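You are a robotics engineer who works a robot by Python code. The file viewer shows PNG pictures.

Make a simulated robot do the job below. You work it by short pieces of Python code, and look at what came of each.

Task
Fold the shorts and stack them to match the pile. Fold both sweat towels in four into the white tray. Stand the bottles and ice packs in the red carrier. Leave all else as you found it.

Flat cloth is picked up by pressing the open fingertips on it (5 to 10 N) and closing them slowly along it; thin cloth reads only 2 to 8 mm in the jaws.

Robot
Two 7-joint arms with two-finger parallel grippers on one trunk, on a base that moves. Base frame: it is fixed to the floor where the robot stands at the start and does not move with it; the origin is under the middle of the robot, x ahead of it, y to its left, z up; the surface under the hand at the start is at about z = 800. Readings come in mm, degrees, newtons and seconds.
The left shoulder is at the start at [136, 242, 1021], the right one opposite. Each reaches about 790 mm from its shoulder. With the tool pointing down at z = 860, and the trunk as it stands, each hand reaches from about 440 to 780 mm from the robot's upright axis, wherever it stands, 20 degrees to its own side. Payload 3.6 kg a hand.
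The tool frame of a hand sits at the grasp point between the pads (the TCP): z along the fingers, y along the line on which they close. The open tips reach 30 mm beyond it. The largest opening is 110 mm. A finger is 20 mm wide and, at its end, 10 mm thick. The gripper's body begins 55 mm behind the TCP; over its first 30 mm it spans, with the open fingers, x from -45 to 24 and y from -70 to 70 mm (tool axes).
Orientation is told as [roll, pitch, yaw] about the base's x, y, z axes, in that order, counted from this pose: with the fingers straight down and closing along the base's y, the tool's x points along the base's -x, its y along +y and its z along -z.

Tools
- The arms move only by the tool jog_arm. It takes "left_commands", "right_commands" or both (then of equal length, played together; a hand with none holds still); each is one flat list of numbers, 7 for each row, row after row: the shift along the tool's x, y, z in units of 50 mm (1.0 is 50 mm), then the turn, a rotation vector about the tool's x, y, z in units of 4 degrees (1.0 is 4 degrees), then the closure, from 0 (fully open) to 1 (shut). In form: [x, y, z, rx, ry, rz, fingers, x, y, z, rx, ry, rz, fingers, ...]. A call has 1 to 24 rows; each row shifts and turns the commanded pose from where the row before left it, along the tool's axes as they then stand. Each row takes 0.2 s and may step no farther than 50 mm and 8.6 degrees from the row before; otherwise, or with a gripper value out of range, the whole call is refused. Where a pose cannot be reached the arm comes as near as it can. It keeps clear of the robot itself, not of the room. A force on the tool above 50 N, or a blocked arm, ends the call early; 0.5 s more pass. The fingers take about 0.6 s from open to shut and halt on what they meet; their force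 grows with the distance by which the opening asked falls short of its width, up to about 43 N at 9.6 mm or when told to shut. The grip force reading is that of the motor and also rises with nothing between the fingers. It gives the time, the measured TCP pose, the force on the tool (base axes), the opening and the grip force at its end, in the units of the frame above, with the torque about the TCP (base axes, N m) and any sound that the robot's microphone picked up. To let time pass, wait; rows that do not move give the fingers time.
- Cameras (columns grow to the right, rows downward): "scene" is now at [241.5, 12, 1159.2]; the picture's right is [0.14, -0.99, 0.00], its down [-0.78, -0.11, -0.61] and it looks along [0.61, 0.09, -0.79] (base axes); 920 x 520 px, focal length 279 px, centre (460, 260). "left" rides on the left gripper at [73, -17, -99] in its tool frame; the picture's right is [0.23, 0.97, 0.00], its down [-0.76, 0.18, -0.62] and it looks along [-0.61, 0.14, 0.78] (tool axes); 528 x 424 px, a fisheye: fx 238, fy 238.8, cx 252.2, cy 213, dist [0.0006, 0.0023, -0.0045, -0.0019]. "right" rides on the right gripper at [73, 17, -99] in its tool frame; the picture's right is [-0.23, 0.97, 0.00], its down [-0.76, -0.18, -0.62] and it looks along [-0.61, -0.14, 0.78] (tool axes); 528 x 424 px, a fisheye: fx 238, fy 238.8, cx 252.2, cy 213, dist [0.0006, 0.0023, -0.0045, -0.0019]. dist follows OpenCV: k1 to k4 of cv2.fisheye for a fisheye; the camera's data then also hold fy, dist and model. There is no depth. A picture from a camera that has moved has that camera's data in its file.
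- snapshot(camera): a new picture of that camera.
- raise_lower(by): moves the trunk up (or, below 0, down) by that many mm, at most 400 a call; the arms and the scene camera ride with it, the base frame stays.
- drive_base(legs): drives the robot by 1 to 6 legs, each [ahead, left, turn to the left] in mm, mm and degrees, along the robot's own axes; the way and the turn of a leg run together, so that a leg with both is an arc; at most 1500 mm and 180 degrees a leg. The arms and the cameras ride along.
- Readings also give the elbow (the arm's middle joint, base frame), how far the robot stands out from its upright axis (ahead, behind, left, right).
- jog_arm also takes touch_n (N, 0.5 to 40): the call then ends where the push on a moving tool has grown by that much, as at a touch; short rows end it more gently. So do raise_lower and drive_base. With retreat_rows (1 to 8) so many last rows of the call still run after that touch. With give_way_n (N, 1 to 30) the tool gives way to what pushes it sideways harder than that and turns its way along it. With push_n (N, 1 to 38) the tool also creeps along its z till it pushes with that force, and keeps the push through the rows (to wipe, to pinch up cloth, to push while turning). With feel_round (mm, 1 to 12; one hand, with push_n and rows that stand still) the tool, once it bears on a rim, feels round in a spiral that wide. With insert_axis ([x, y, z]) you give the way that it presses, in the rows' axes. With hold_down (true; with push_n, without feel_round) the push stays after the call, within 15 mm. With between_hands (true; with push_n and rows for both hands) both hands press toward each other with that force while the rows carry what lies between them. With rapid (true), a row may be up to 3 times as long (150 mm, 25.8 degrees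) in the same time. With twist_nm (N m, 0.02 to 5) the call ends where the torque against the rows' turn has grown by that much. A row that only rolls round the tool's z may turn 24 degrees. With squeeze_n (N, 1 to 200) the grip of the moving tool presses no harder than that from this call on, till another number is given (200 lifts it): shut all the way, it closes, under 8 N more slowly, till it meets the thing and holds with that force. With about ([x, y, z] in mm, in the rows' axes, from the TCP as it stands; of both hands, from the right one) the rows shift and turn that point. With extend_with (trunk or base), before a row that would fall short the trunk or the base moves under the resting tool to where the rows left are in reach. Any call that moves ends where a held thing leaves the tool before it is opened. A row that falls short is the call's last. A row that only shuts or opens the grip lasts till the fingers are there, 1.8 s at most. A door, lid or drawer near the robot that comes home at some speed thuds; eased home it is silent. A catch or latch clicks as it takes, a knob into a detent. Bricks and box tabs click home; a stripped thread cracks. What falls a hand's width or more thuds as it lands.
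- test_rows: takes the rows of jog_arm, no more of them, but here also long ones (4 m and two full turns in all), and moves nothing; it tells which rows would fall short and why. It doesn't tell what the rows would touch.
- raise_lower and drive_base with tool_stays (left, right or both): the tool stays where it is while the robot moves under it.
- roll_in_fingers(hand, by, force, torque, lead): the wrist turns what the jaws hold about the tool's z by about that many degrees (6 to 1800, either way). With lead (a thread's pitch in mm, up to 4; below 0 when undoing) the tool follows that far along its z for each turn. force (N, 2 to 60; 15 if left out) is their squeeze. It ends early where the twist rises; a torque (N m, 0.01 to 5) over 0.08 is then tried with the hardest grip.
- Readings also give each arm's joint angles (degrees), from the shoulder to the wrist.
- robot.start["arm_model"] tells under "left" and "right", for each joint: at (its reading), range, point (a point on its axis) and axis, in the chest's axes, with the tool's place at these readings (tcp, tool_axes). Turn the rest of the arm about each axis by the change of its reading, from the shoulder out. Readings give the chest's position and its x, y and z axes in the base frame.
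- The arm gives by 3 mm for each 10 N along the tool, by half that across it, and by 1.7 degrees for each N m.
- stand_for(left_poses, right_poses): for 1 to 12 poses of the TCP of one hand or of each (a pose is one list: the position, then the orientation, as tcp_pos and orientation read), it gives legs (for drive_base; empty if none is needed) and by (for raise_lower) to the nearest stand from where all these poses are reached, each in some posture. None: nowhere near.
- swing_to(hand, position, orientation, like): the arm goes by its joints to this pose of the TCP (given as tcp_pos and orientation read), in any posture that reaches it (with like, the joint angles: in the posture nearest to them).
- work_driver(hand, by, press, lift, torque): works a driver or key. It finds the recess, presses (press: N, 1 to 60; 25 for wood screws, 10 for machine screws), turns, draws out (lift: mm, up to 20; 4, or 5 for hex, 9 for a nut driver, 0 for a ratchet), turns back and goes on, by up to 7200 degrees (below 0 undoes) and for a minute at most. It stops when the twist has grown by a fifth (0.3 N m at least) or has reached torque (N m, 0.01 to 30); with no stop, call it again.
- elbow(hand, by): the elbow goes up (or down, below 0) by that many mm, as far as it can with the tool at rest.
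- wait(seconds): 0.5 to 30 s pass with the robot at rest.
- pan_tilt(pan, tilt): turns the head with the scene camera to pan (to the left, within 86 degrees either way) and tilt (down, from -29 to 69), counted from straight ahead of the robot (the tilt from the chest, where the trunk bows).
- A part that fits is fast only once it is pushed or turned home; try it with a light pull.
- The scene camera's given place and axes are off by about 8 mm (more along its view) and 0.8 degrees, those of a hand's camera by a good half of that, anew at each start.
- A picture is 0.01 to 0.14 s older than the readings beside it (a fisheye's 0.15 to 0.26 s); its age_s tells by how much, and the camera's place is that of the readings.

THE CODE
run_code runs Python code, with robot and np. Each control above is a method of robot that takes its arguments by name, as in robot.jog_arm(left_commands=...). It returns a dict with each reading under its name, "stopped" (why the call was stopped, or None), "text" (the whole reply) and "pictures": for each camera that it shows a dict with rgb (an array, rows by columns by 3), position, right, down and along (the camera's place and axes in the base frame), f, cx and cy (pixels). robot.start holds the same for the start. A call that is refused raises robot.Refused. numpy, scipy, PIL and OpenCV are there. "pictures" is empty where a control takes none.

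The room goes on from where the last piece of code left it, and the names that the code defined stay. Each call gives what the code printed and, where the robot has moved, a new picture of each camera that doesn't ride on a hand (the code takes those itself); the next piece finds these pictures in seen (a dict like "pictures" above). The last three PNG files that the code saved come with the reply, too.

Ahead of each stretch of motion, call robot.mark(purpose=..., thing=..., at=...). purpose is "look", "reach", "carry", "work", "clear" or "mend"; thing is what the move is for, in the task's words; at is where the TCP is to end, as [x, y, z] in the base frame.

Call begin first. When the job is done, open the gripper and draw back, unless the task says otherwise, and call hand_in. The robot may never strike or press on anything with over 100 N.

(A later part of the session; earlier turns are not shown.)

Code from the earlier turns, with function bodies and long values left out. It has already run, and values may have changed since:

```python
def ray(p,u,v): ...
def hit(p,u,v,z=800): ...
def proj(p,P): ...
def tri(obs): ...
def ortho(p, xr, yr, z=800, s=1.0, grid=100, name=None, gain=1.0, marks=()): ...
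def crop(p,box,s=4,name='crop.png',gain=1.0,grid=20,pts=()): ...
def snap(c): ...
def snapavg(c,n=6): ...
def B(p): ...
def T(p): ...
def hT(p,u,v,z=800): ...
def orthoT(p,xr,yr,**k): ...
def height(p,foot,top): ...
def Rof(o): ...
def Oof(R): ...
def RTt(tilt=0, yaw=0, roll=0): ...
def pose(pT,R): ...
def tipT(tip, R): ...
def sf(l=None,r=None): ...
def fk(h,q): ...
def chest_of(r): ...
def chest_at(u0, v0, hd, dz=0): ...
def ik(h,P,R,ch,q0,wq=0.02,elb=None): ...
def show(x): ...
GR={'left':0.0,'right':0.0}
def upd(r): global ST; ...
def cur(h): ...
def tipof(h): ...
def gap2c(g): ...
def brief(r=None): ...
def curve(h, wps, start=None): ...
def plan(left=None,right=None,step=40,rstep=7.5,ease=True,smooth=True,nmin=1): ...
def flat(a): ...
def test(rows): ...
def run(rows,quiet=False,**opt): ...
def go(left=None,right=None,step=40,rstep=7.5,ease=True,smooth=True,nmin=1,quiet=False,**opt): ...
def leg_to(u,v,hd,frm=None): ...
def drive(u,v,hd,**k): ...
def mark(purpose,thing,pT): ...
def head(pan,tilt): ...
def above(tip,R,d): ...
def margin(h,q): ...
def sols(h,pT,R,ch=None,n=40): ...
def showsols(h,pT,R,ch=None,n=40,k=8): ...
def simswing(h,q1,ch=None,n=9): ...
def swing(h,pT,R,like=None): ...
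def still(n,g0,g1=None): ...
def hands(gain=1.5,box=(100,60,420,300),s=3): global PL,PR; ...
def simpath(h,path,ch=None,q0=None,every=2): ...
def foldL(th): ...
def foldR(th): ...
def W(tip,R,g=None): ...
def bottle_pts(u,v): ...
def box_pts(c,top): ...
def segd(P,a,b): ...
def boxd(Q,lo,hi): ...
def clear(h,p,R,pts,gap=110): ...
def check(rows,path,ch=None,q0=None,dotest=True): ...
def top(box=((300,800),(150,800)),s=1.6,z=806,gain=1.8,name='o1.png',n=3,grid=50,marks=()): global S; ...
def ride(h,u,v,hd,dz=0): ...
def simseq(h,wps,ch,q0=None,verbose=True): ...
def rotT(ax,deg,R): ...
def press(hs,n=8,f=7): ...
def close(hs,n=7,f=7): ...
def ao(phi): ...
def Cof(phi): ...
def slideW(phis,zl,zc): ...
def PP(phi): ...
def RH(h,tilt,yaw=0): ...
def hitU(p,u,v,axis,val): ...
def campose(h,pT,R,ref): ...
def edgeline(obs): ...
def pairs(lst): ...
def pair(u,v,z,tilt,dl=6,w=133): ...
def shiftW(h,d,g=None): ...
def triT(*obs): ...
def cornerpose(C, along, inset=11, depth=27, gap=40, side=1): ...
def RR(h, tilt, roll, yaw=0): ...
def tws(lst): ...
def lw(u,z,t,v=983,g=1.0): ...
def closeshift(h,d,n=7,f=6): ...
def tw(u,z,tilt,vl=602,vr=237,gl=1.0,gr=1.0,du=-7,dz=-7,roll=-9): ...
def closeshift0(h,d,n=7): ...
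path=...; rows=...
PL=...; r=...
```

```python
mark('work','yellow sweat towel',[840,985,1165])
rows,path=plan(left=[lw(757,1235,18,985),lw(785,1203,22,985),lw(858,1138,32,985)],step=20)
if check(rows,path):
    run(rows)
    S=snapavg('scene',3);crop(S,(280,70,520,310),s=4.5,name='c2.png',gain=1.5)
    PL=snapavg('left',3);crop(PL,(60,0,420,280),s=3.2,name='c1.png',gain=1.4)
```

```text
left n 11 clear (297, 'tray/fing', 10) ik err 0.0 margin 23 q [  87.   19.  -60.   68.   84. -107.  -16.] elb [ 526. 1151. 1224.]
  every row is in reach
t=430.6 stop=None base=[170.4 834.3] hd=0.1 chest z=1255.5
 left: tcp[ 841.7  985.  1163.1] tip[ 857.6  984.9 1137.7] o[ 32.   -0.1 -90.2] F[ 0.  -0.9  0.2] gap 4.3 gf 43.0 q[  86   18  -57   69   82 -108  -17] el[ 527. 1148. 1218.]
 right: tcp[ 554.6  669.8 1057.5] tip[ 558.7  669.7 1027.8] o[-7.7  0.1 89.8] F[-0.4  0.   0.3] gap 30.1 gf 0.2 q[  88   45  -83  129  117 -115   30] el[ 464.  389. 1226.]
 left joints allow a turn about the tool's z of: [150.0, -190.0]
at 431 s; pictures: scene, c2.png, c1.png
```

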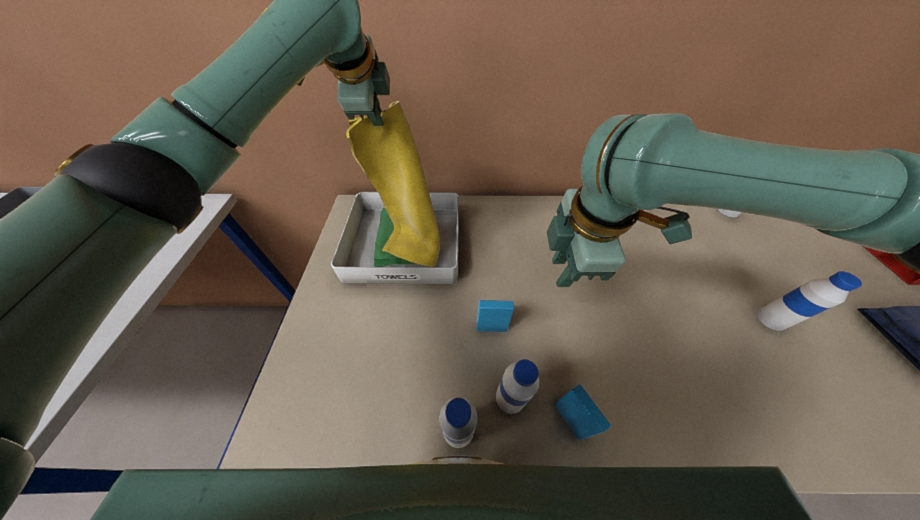

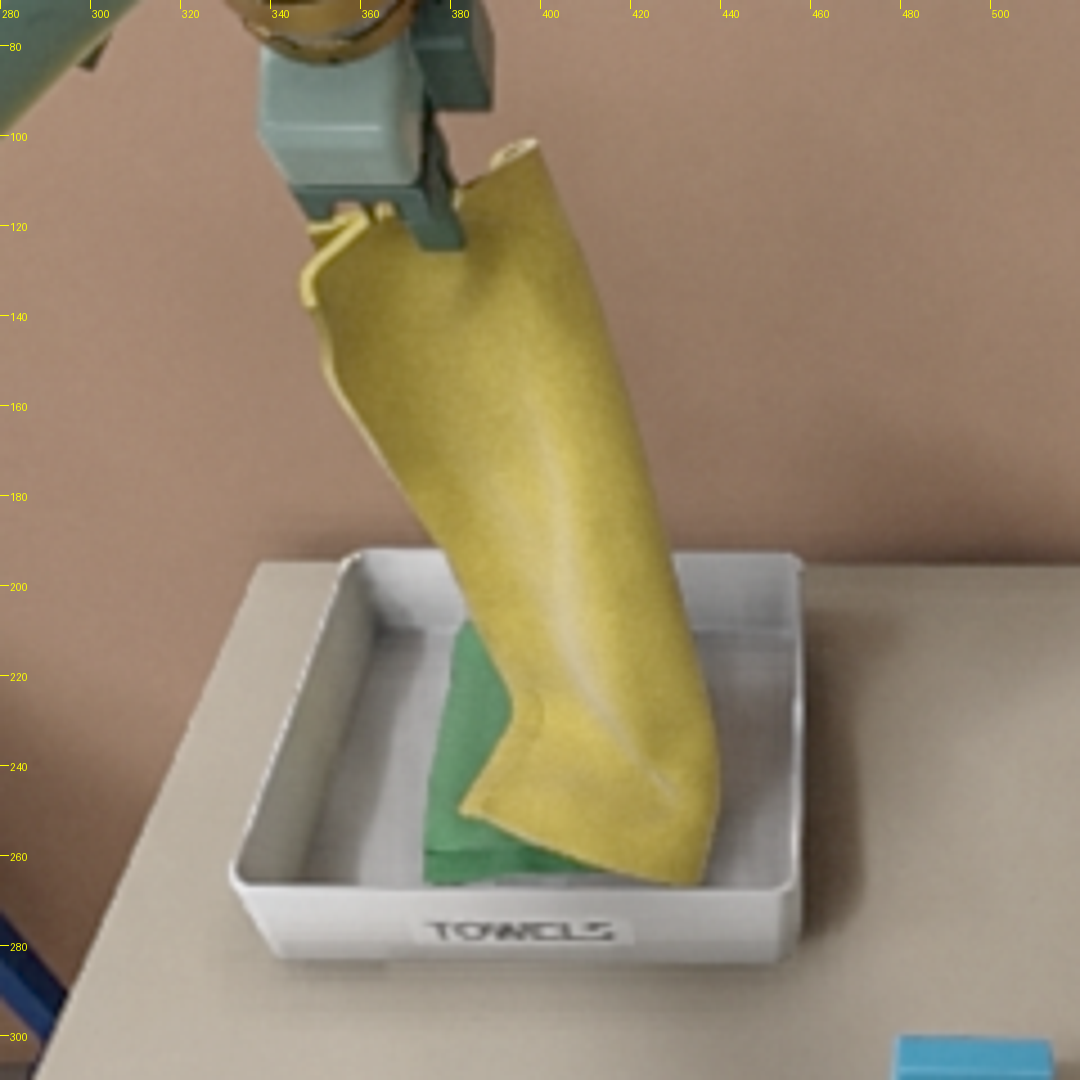

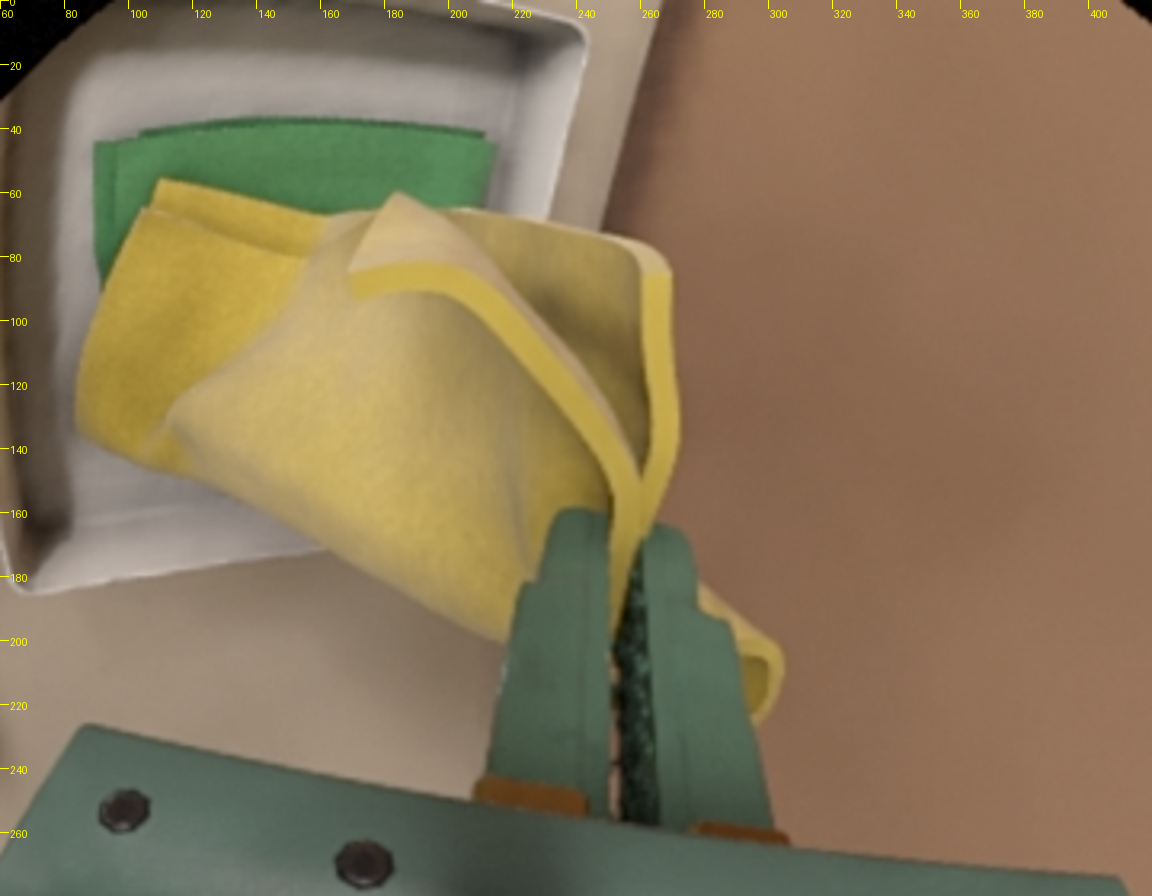

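```python
print(hT(PL,110,56,828),hT(PL,84,135,815))
mark('mend','yellow sweat towel',[805,1015,1215])
rows,path=plan(left=[W([815,1018,1188],rotT('z',24,RH('left',18,0)),1.0)],step=16,rstep=6)
if check(rows,path):
    run(rows)
    S=snapavg('scene',3);crop(S,(280,70,520,310),s=4.5,name='c2.png',gain=1.5)
    PL=snapavg('left',3);crop(PL,(60,0,420,280),s=3.2,name='c1.png',gain=1.4)
```

```text
[ 777.4 1032.1  828. ] [731.2 898.  815. ]
  left n 6 clear (303, 'tray/fing', 0) ik err 0.0 margin 29 q [  98.   16.  -62.   58.  109. -135.   18.] elb [ 531. 1134. 1280.]
  every row is in reach
t=433.0 stop=None base=[170.4 834.3] hd=0.1 chest z=1255.4
 left: tcp[ 806.4 1013.8 1217.1] tip[ 814.9 1017.7 1188.6] o[ 18.2   0.1 -66. ] F[ 0.4 -0.8 -0.5] gap 4.3 gf 43.1 q[  97   16  -61   58  109 -136   18] el[ 531. 1133. 1278.]
 right: tcp[ 554.5  669.8 1057.5] tip[ 558.5  669.8 1027.8] o[-7.7  0.1 89.8] F[-0.4  0.   0.3] gap 30.1 gf 0.2 q[  88   45  -83  129  117 -115   30] el[ 464.  389. 1226.]
 left joints allow a turn about the tool's z of: [190.0, -160.0]
at 433 s; pictures: scene, c2.png, c1.png
```

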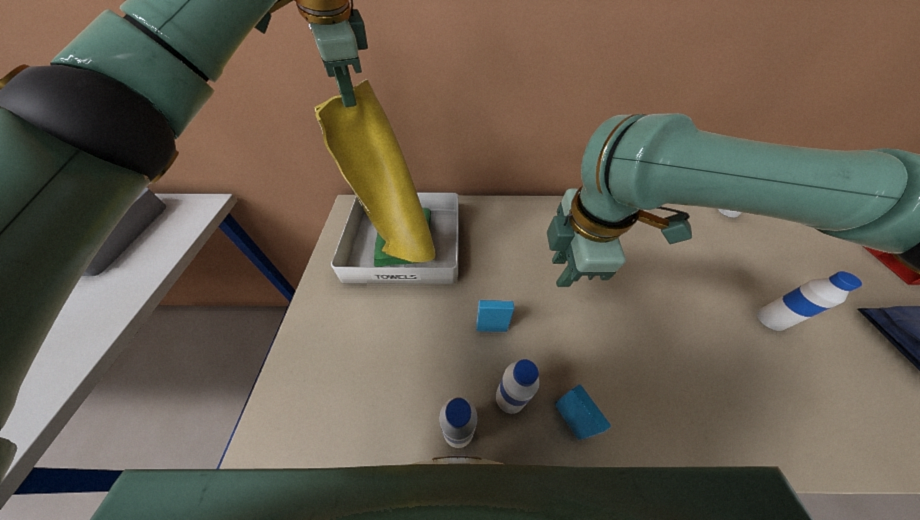

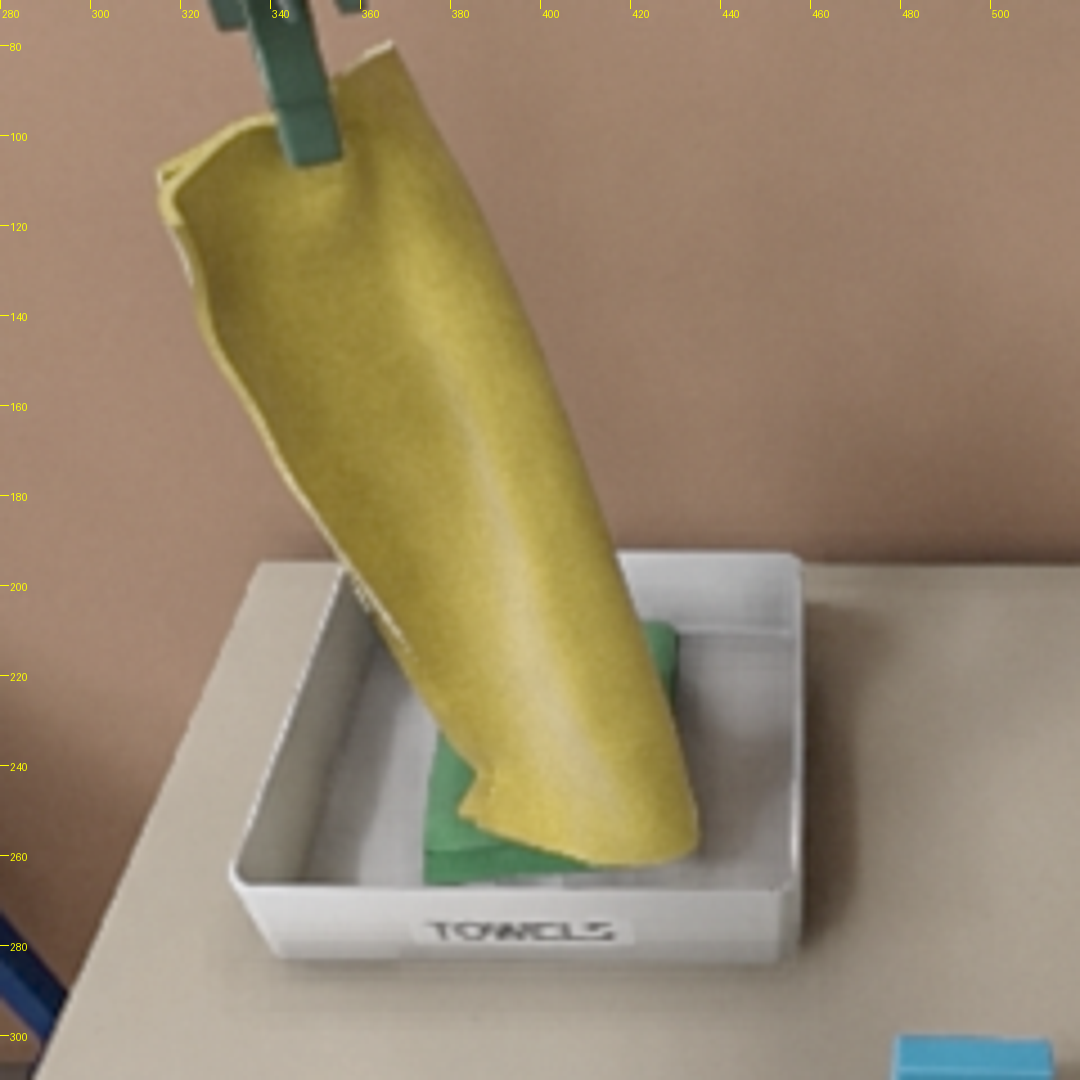

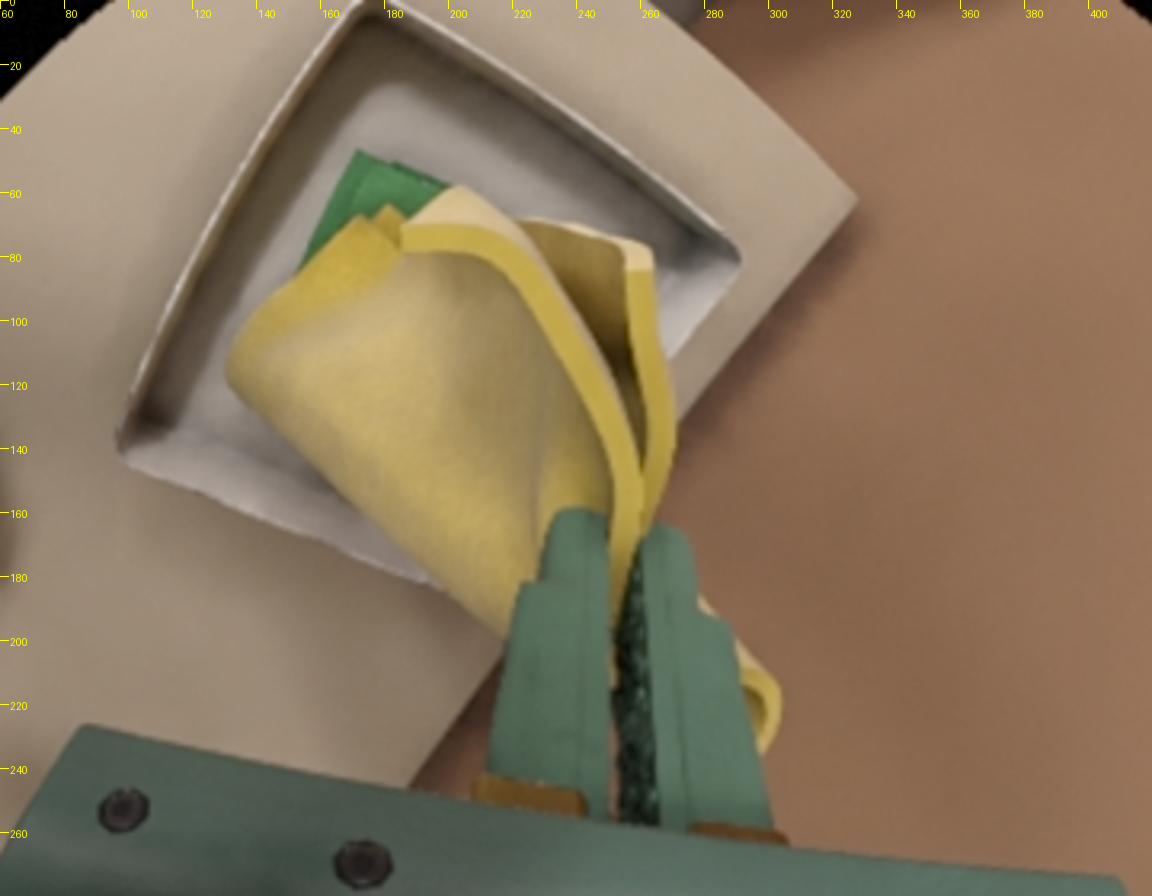

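```python
mark('mend','yellow sweat towel',[735,1000,1255])
Ry=lambda t,y: rotT('z',y,RH('left',t,0))
rows,path=plan(left=[W([785,1010,1228],Ry(16,24),1.0),W([748,1003,1232],Ry(14,24),1.0)],step=16,rstep=6)
if check(rows,path):
    run(rows)
    S=snapavg('scene',3);crop(S,(280,70,520,310),s=4.5,name='c2.png',gain=1.5)
    PL=snapavg('left',3);crop(PL,(60,0,420,280),s=3.2,name='c1.png',gain=1.4)
```

```text
left n 7 clear (340, 'b3/upper', 0) ik err 0.0 margin 20 q [ 107.   22.  -71.   72.  136. -144.   37.] elb [ 516. 1167. 1321.]
  every row is in reach
t=435.3 stop=None base=[170.4 834.3] hd=0.1 chest z=1255.2
 left: tcp[ 741.5 1000.1 1260.3] tip[ 748.  1003.1 1231.2] o[ 13.9   0.1 -65.8] F[ 0.2 -0.6 -0.5] gap 4.3 gf 43.1 q[ 108   23  -73   72  136 -143   36] el[ 515. 1169. 1325.]
 right: tcp[ 554.6  669.8 1057.5] tip[ 558.7  669.7 1027.8] o[-7.7  0.1 89.8] F[-0.7  0.1  0.1] gap 30.1 gf 0.0 q[  88   45  -83  129  117 -115   30] el[ 464.  389. 1226.]
 left joints allow a turn about the tool's z of: [220.0, -180.0]
at 436 s; pictures: scene, c2.png, c1.png
```

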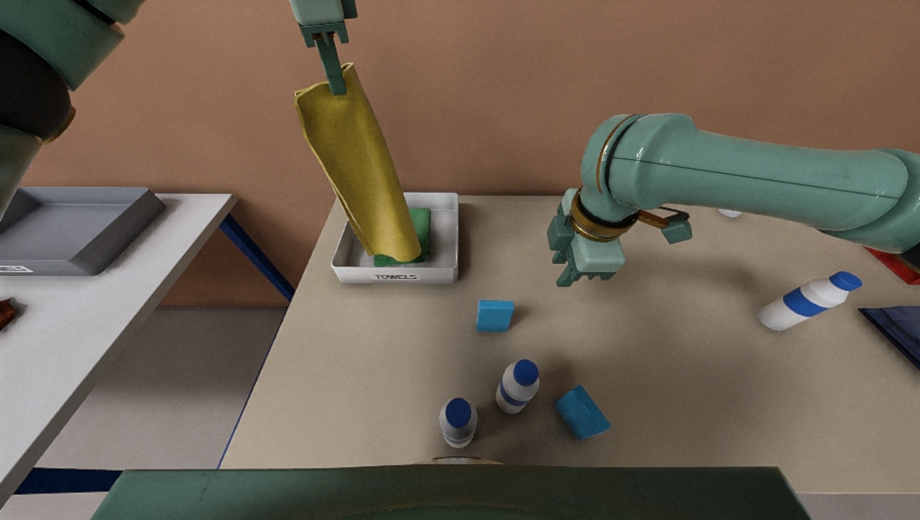

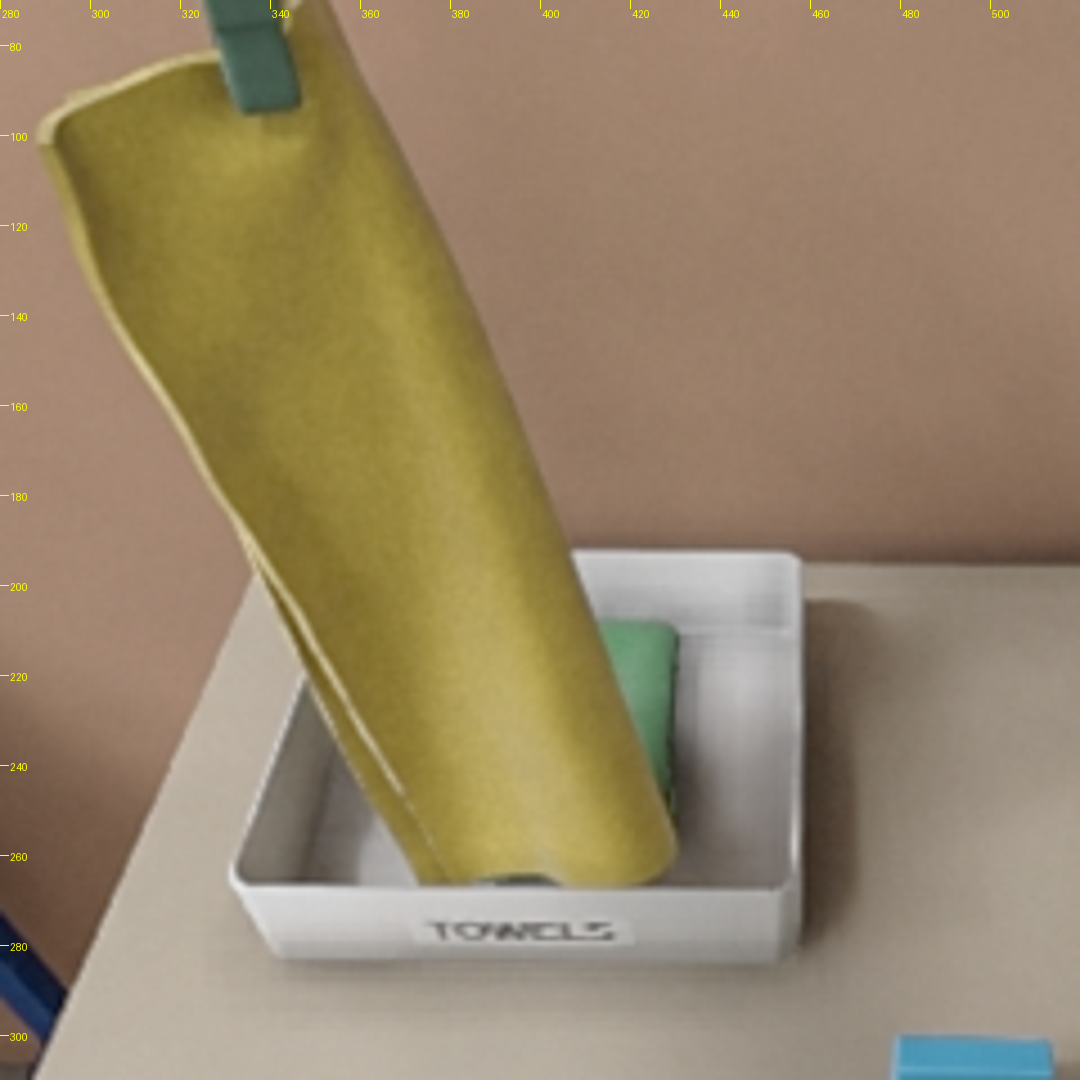

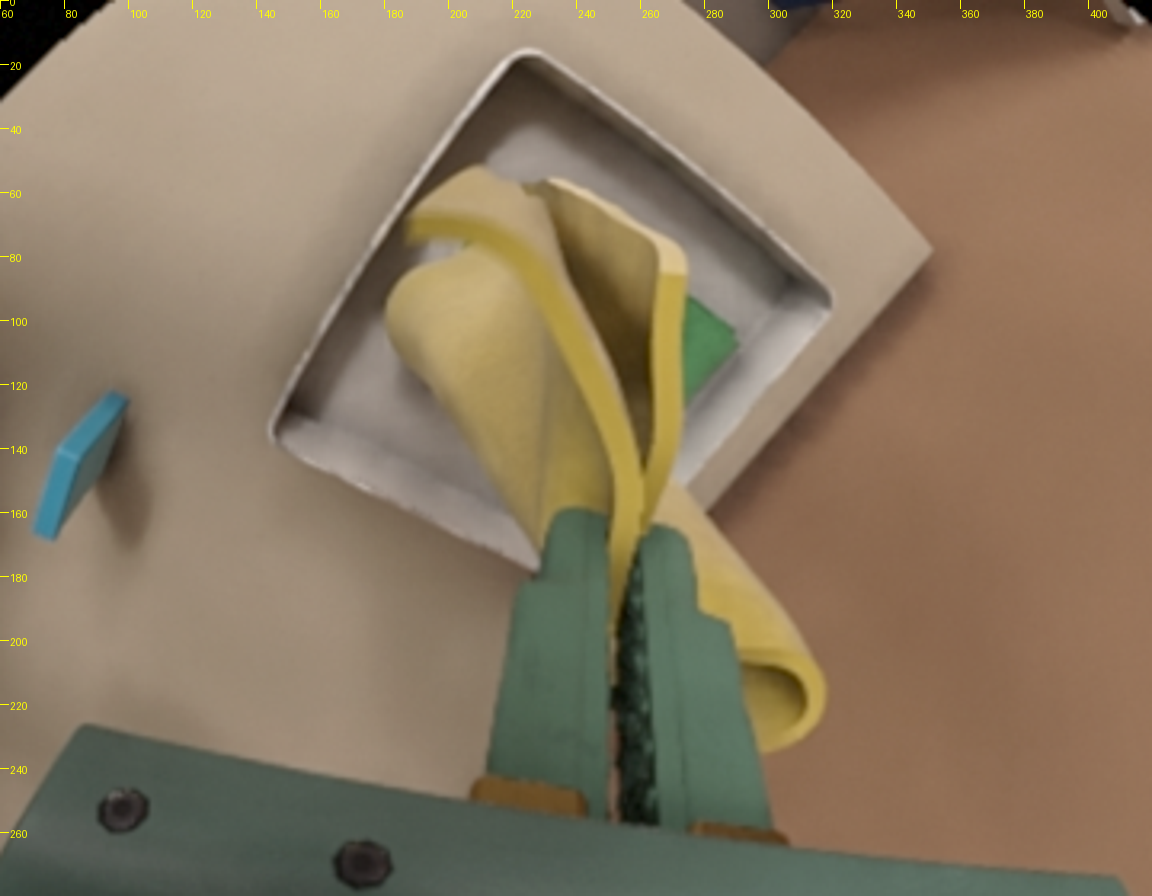

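```python
mark('work','yellow sweat towel',[850,1000,1155])
rows,path=plan(left=[W([768,1003,1212],Ry(17,24),1.0),W([800,1004,1190],Ry(22,23),1.0),W([868,1004,1128],Ry(32,18),1.0)],step=18,rstep=6)
if check(rows,path):
    run(rows)
    S=snapavg('scene',3);crop(S,(280,70,520,310),s=4.5,name='c2.png',gain=1.5)
    PL=snapavg('left',3);crop(PL,(60,0,420,280),s=3.2,name='c1.png',gain=1.4)
```

```text
left n 10 clear (282, 'tray/fing', 9) ik err 0.0 margin 22 q [  90.   16.  -67.   61.   82. -109.    1.] elb [ 532. 1133. 1239.]
  every row is in reach
t=438.6 stop=None base=[170.4 834.3] hd=0.1 chest z=1255.2
 left: tcp[ 853.4  998.9 1153.7] tip[ 868.4 1003.7 1128.2] o[ 31.8  -0.2 -72. ] F[ 0.3 -0.7  0. ] gap 4.3 gf 43.1 q[  89   15  -64   61   81 -110    1] el[ 532. 1131. 1235.]
 right: tcp[ 554.5  669.8 1057.5] tip[ 558.6  669.7 1027.8] o[-7.7  0.1 89.8] F[-0.5 -0.   0.4] gap 30.1 gf 0.1 q[  88   45  -83  129  117 -115   30] el[ 464.  389. 1226.]
 left joints allow a turn about the tool's z of: [170.0, -210.0]
at 439 s; pictures: scene, c2.png, c1.png
```

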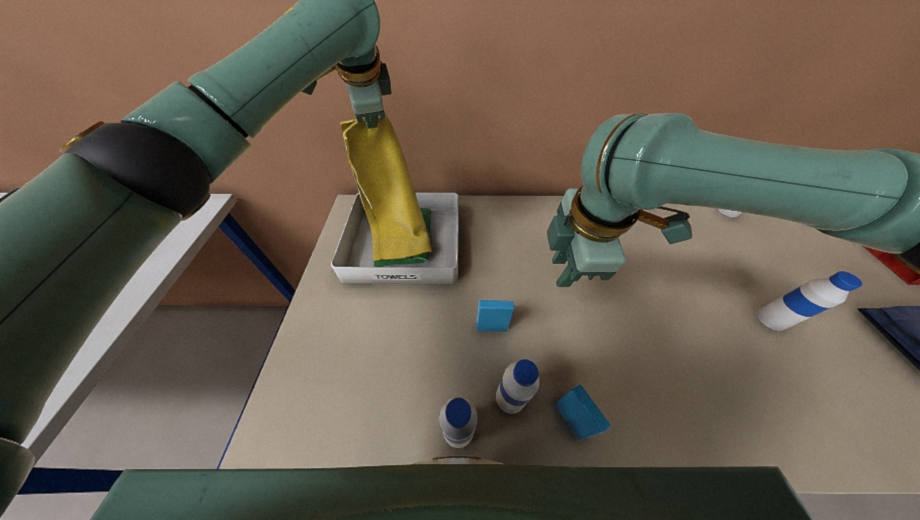

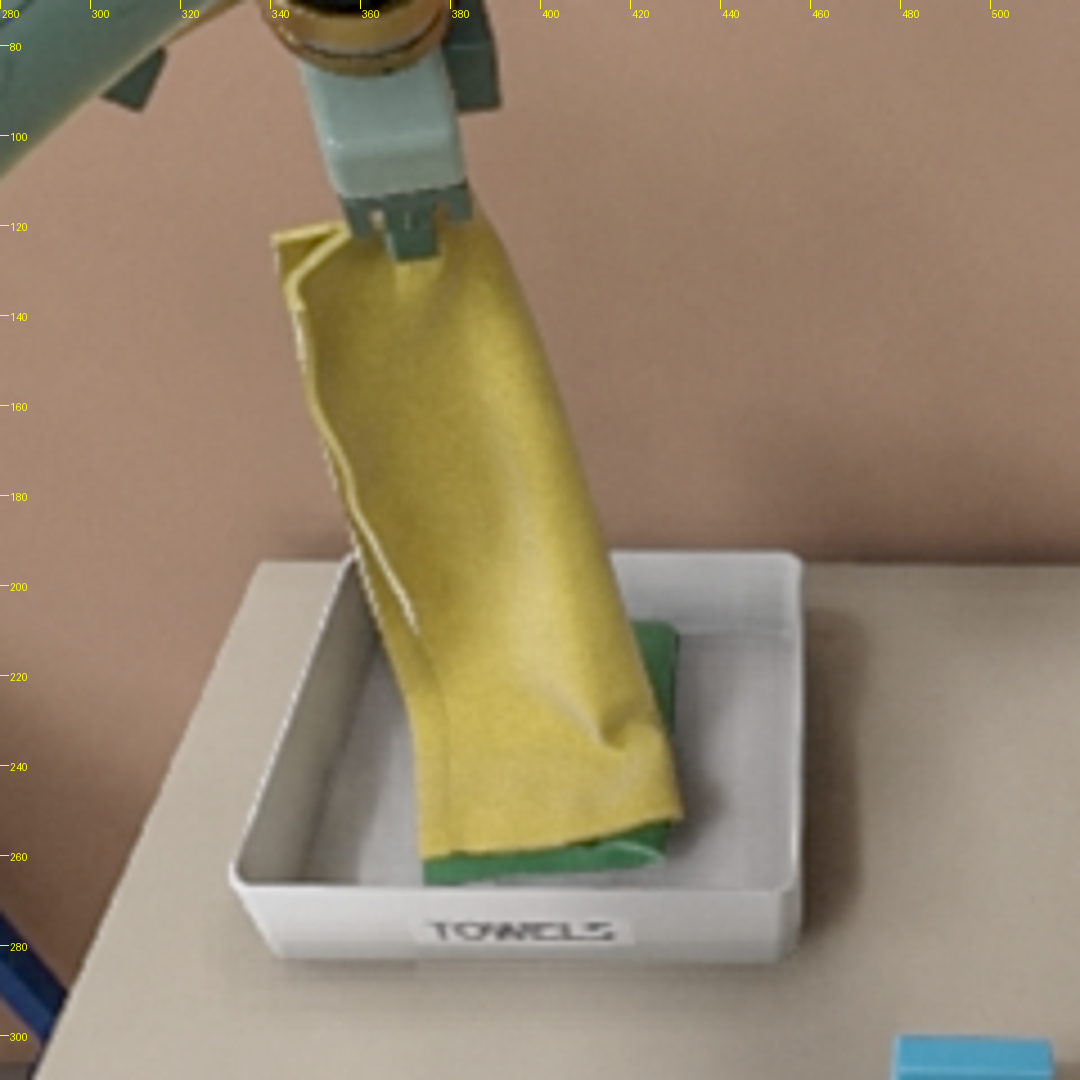

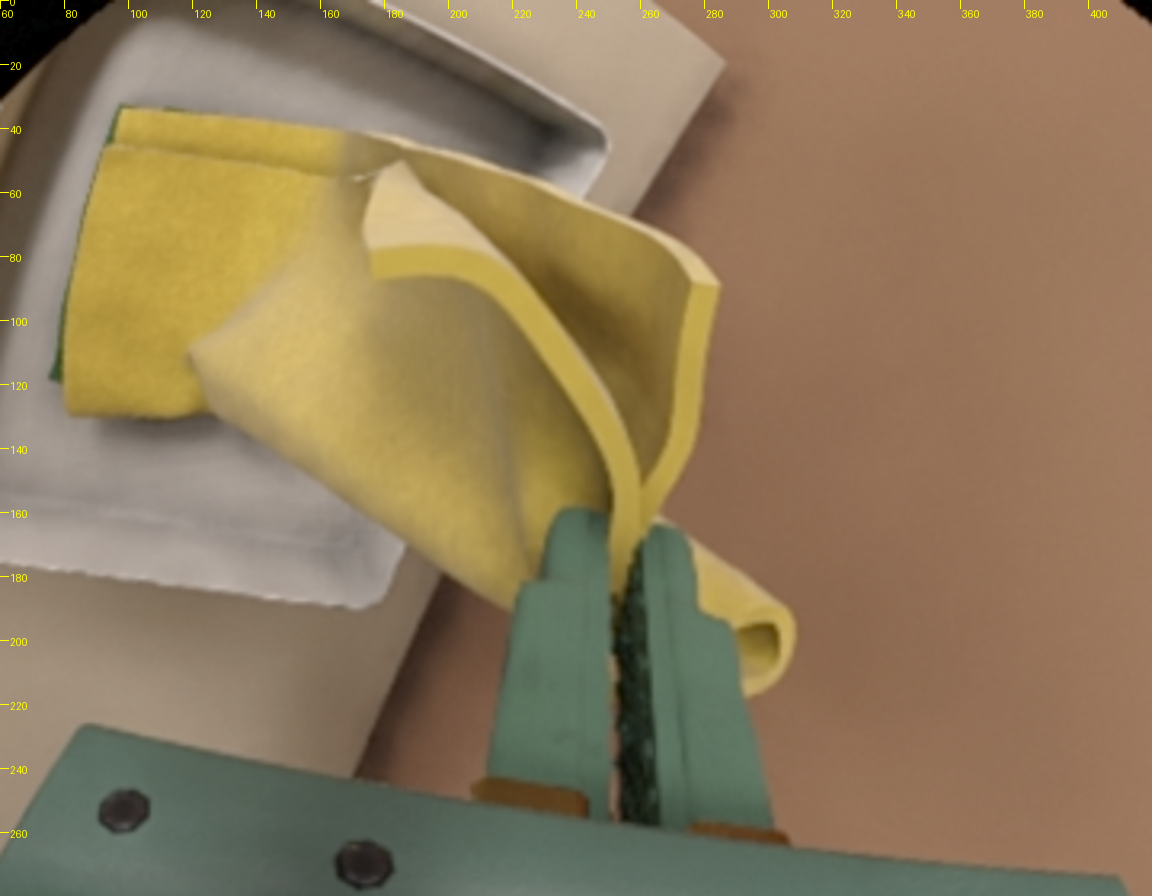

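```python
brief()
print(tipof('left'), tipof('right'))
import inspect
top((650,1020,780,1200),2.0,828,1.0) if False else None
S=snapavg('scene',3)
hands()
```

```text
t=438.6 stop=None base=[170.4 834.3] hd=0.1 chest z=1255.2
 left: tcp[ 853.4  998.9 1153.7] tip[ 868.4 1003.7 1128.2] o[ 31.8  -0.2 -72. ] F[ 0.3 -0.7  0. ] gap 4.3 gf 43.1 q[  89   15  -64   61   81 -110    1] el[ 532. 1131. 1235.]
 right: tcp[ 554.5  669.8 1057.5] tip[ 558.6  669.7 1027.8] o[-7.7  0.1 89.8] F[-0.5 -0.   0.4] gap 30.1 gf 0.1 q[  88   45  -83  129  117 -115   30] el[ 464.  389. 1226.]
 left joints allow a turn about the tool's z of: [170.0, -210.0]
[ 868.4 1003.7 1128.2] [ 558.6  669.7 1027.8]
at 440 s; pictures: hands.png
```

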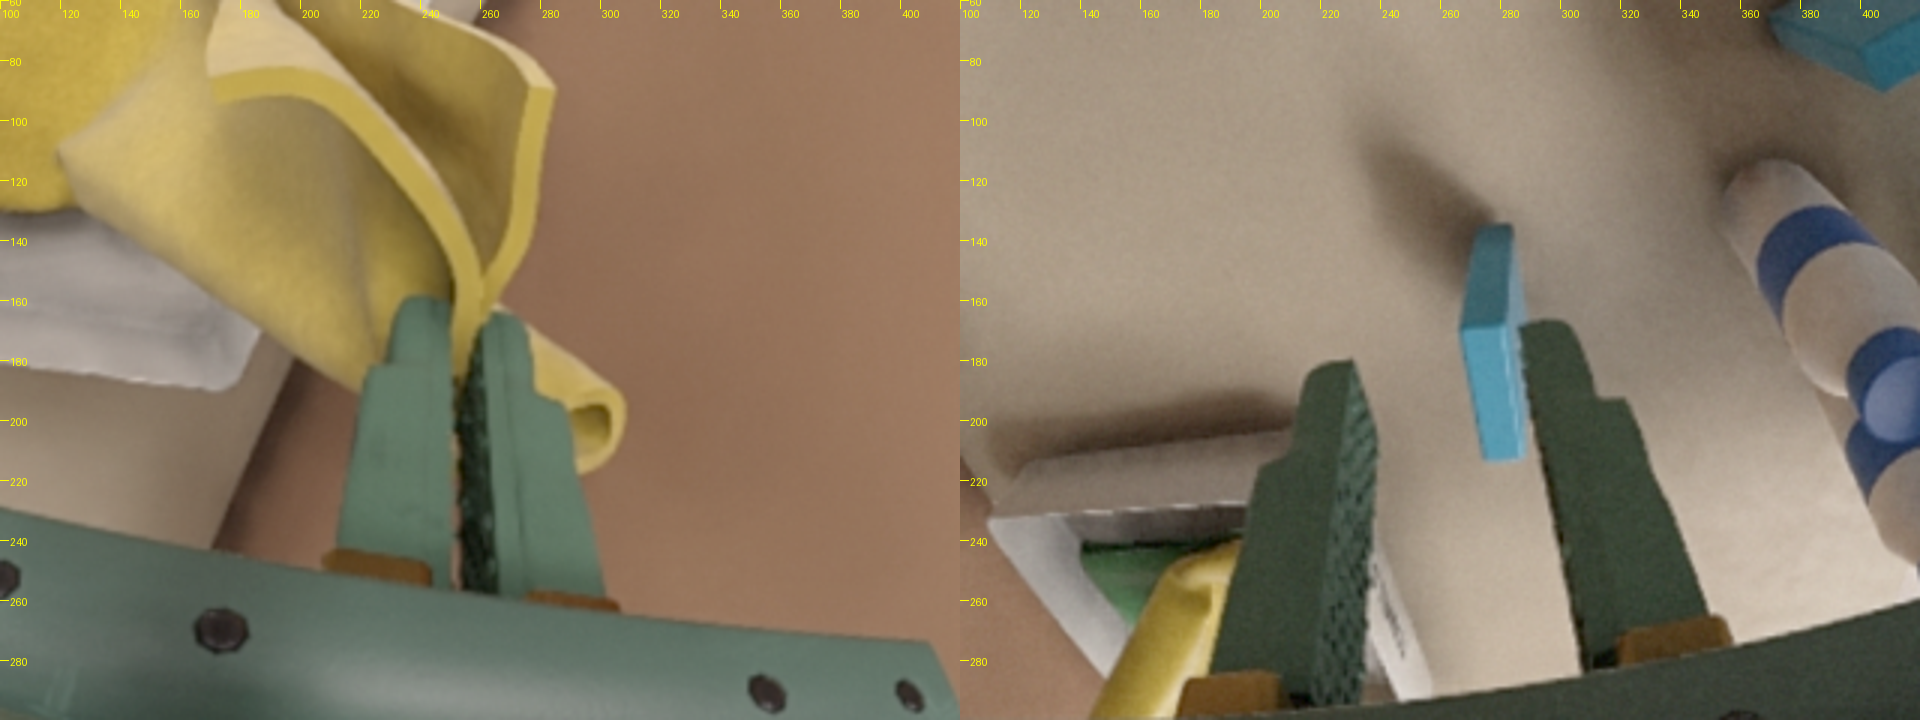

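```python
crop(PL,(0,0,528,424),s=2.5,name='a.png',gain=1.3)
crop(S,(200,60,560,320),s=4,name='b.png',gain=1.3)
```

```text
at 440 s; pictures: a.png, b.png
```

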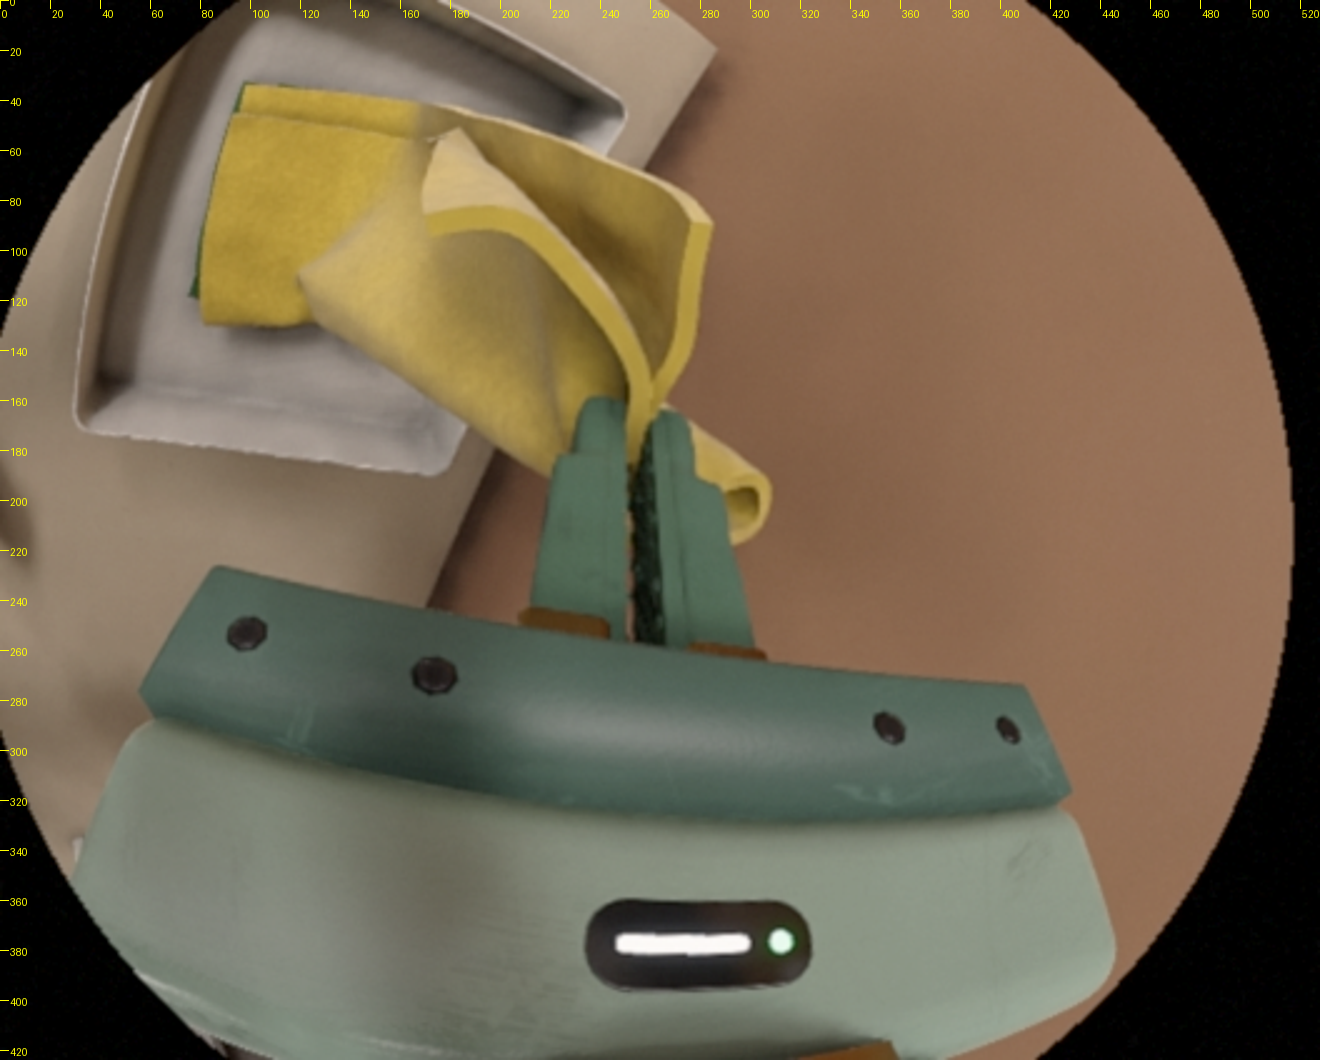

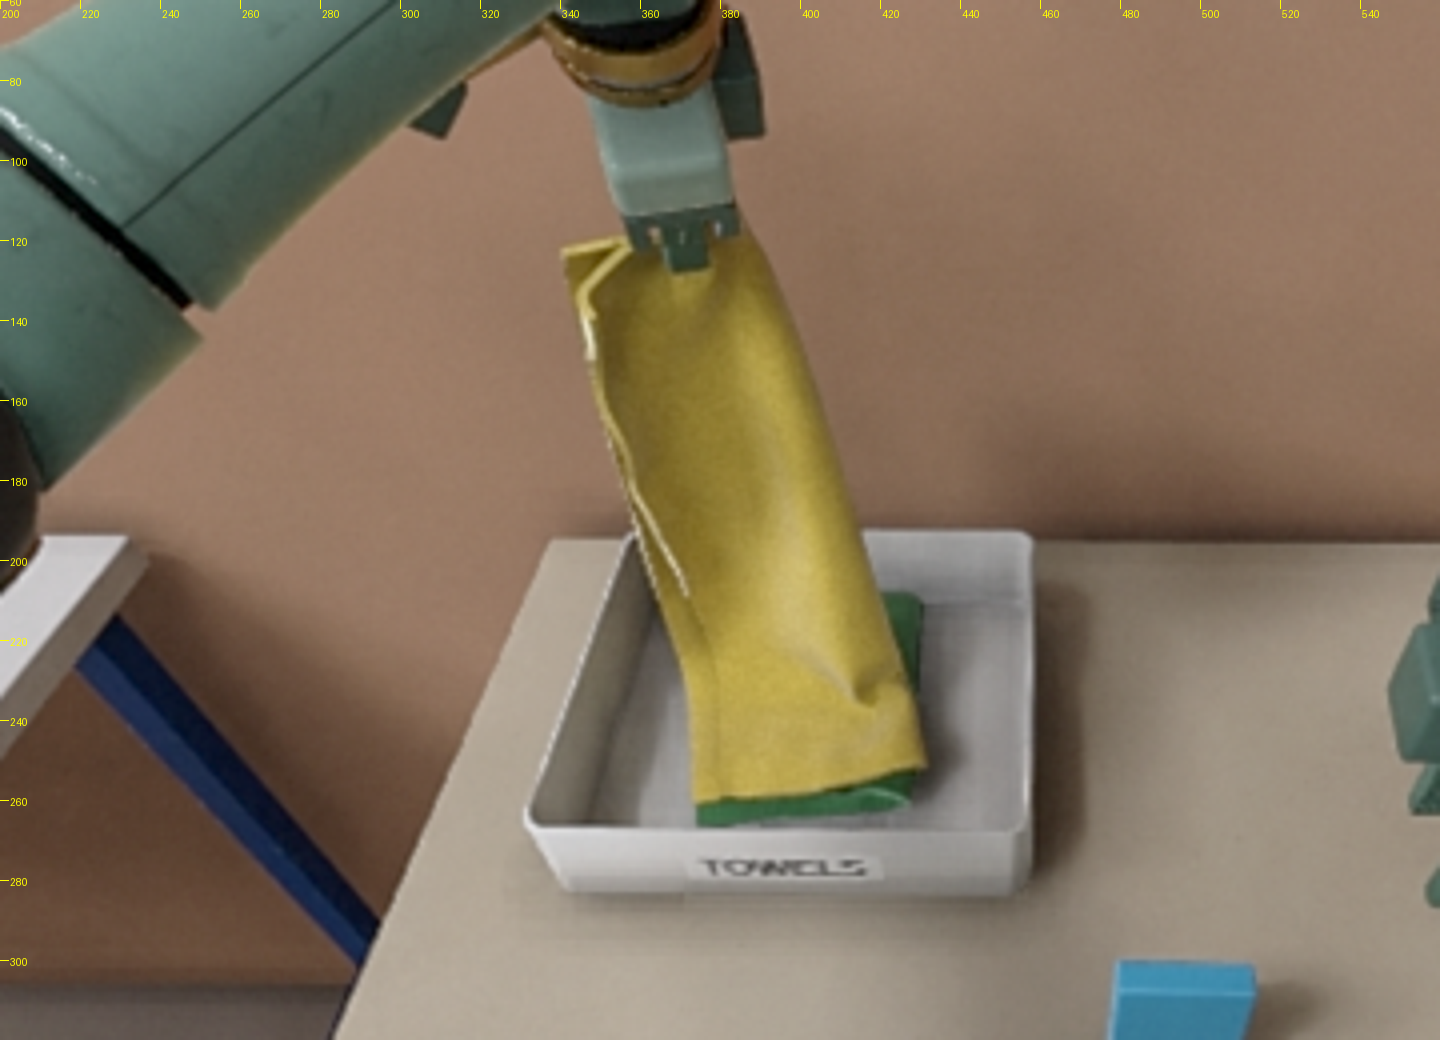

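```python
wp=[W((920,1000,1075),Ry(42,10),1.0),W((943,995,1030),Ry(46,5),1.0)]
rows,path=plan(left=wp,step=22,rstep=5)
if check(rows,path):
    mark('work','yellow sweat towel',wp[-1][0]); run(rows)
    PL=snapavg('left',2);S=snapavg('scene',3)
    crop(PL,(0,0,400,300),s=3,name='a.png',gain=1.3)
    crop(S,(280,100,520,300),s=5,name='b.png',gain=1.3)
```

```text
left n 7 clear (162, 'tray/fing', 6) ik err 0.0 margin 35 q [ 81.  12. -72.  47.  56. -66. -25.] elb [ 528. 1113. 1186.]
  every row is in reach
t=441.8 stop=None base=[170.4 834.3] hd=0.1 chest z=1255.2
 left: tcp[ 921.4  993.3 1051.4] tip[ 942.9  995.2 1030.6] o[ 46.2   0.1 -85.2] F[ 0.1 -0.8  0.3] gap 4.3 gf 43.2 q[ 80  12 -70  48  55 -67 -25] el[ 527. 1115. 1183.]
 right: tcp[ 554.6  669.9 1057.6] tip[ 558.6  669.8 1027.9] o[-7.7  0.1 89.8] F[-0.3  0.   0.4] gap 30.1 gf 0.1 q[  88   45  -83  129  117 -115   30] el[ 464.  389. 1226.]
 left joints allow a turn about the tool's z of: [150.0, -240.0]
at 442 s; pictures: scene, a.png, b.png
```

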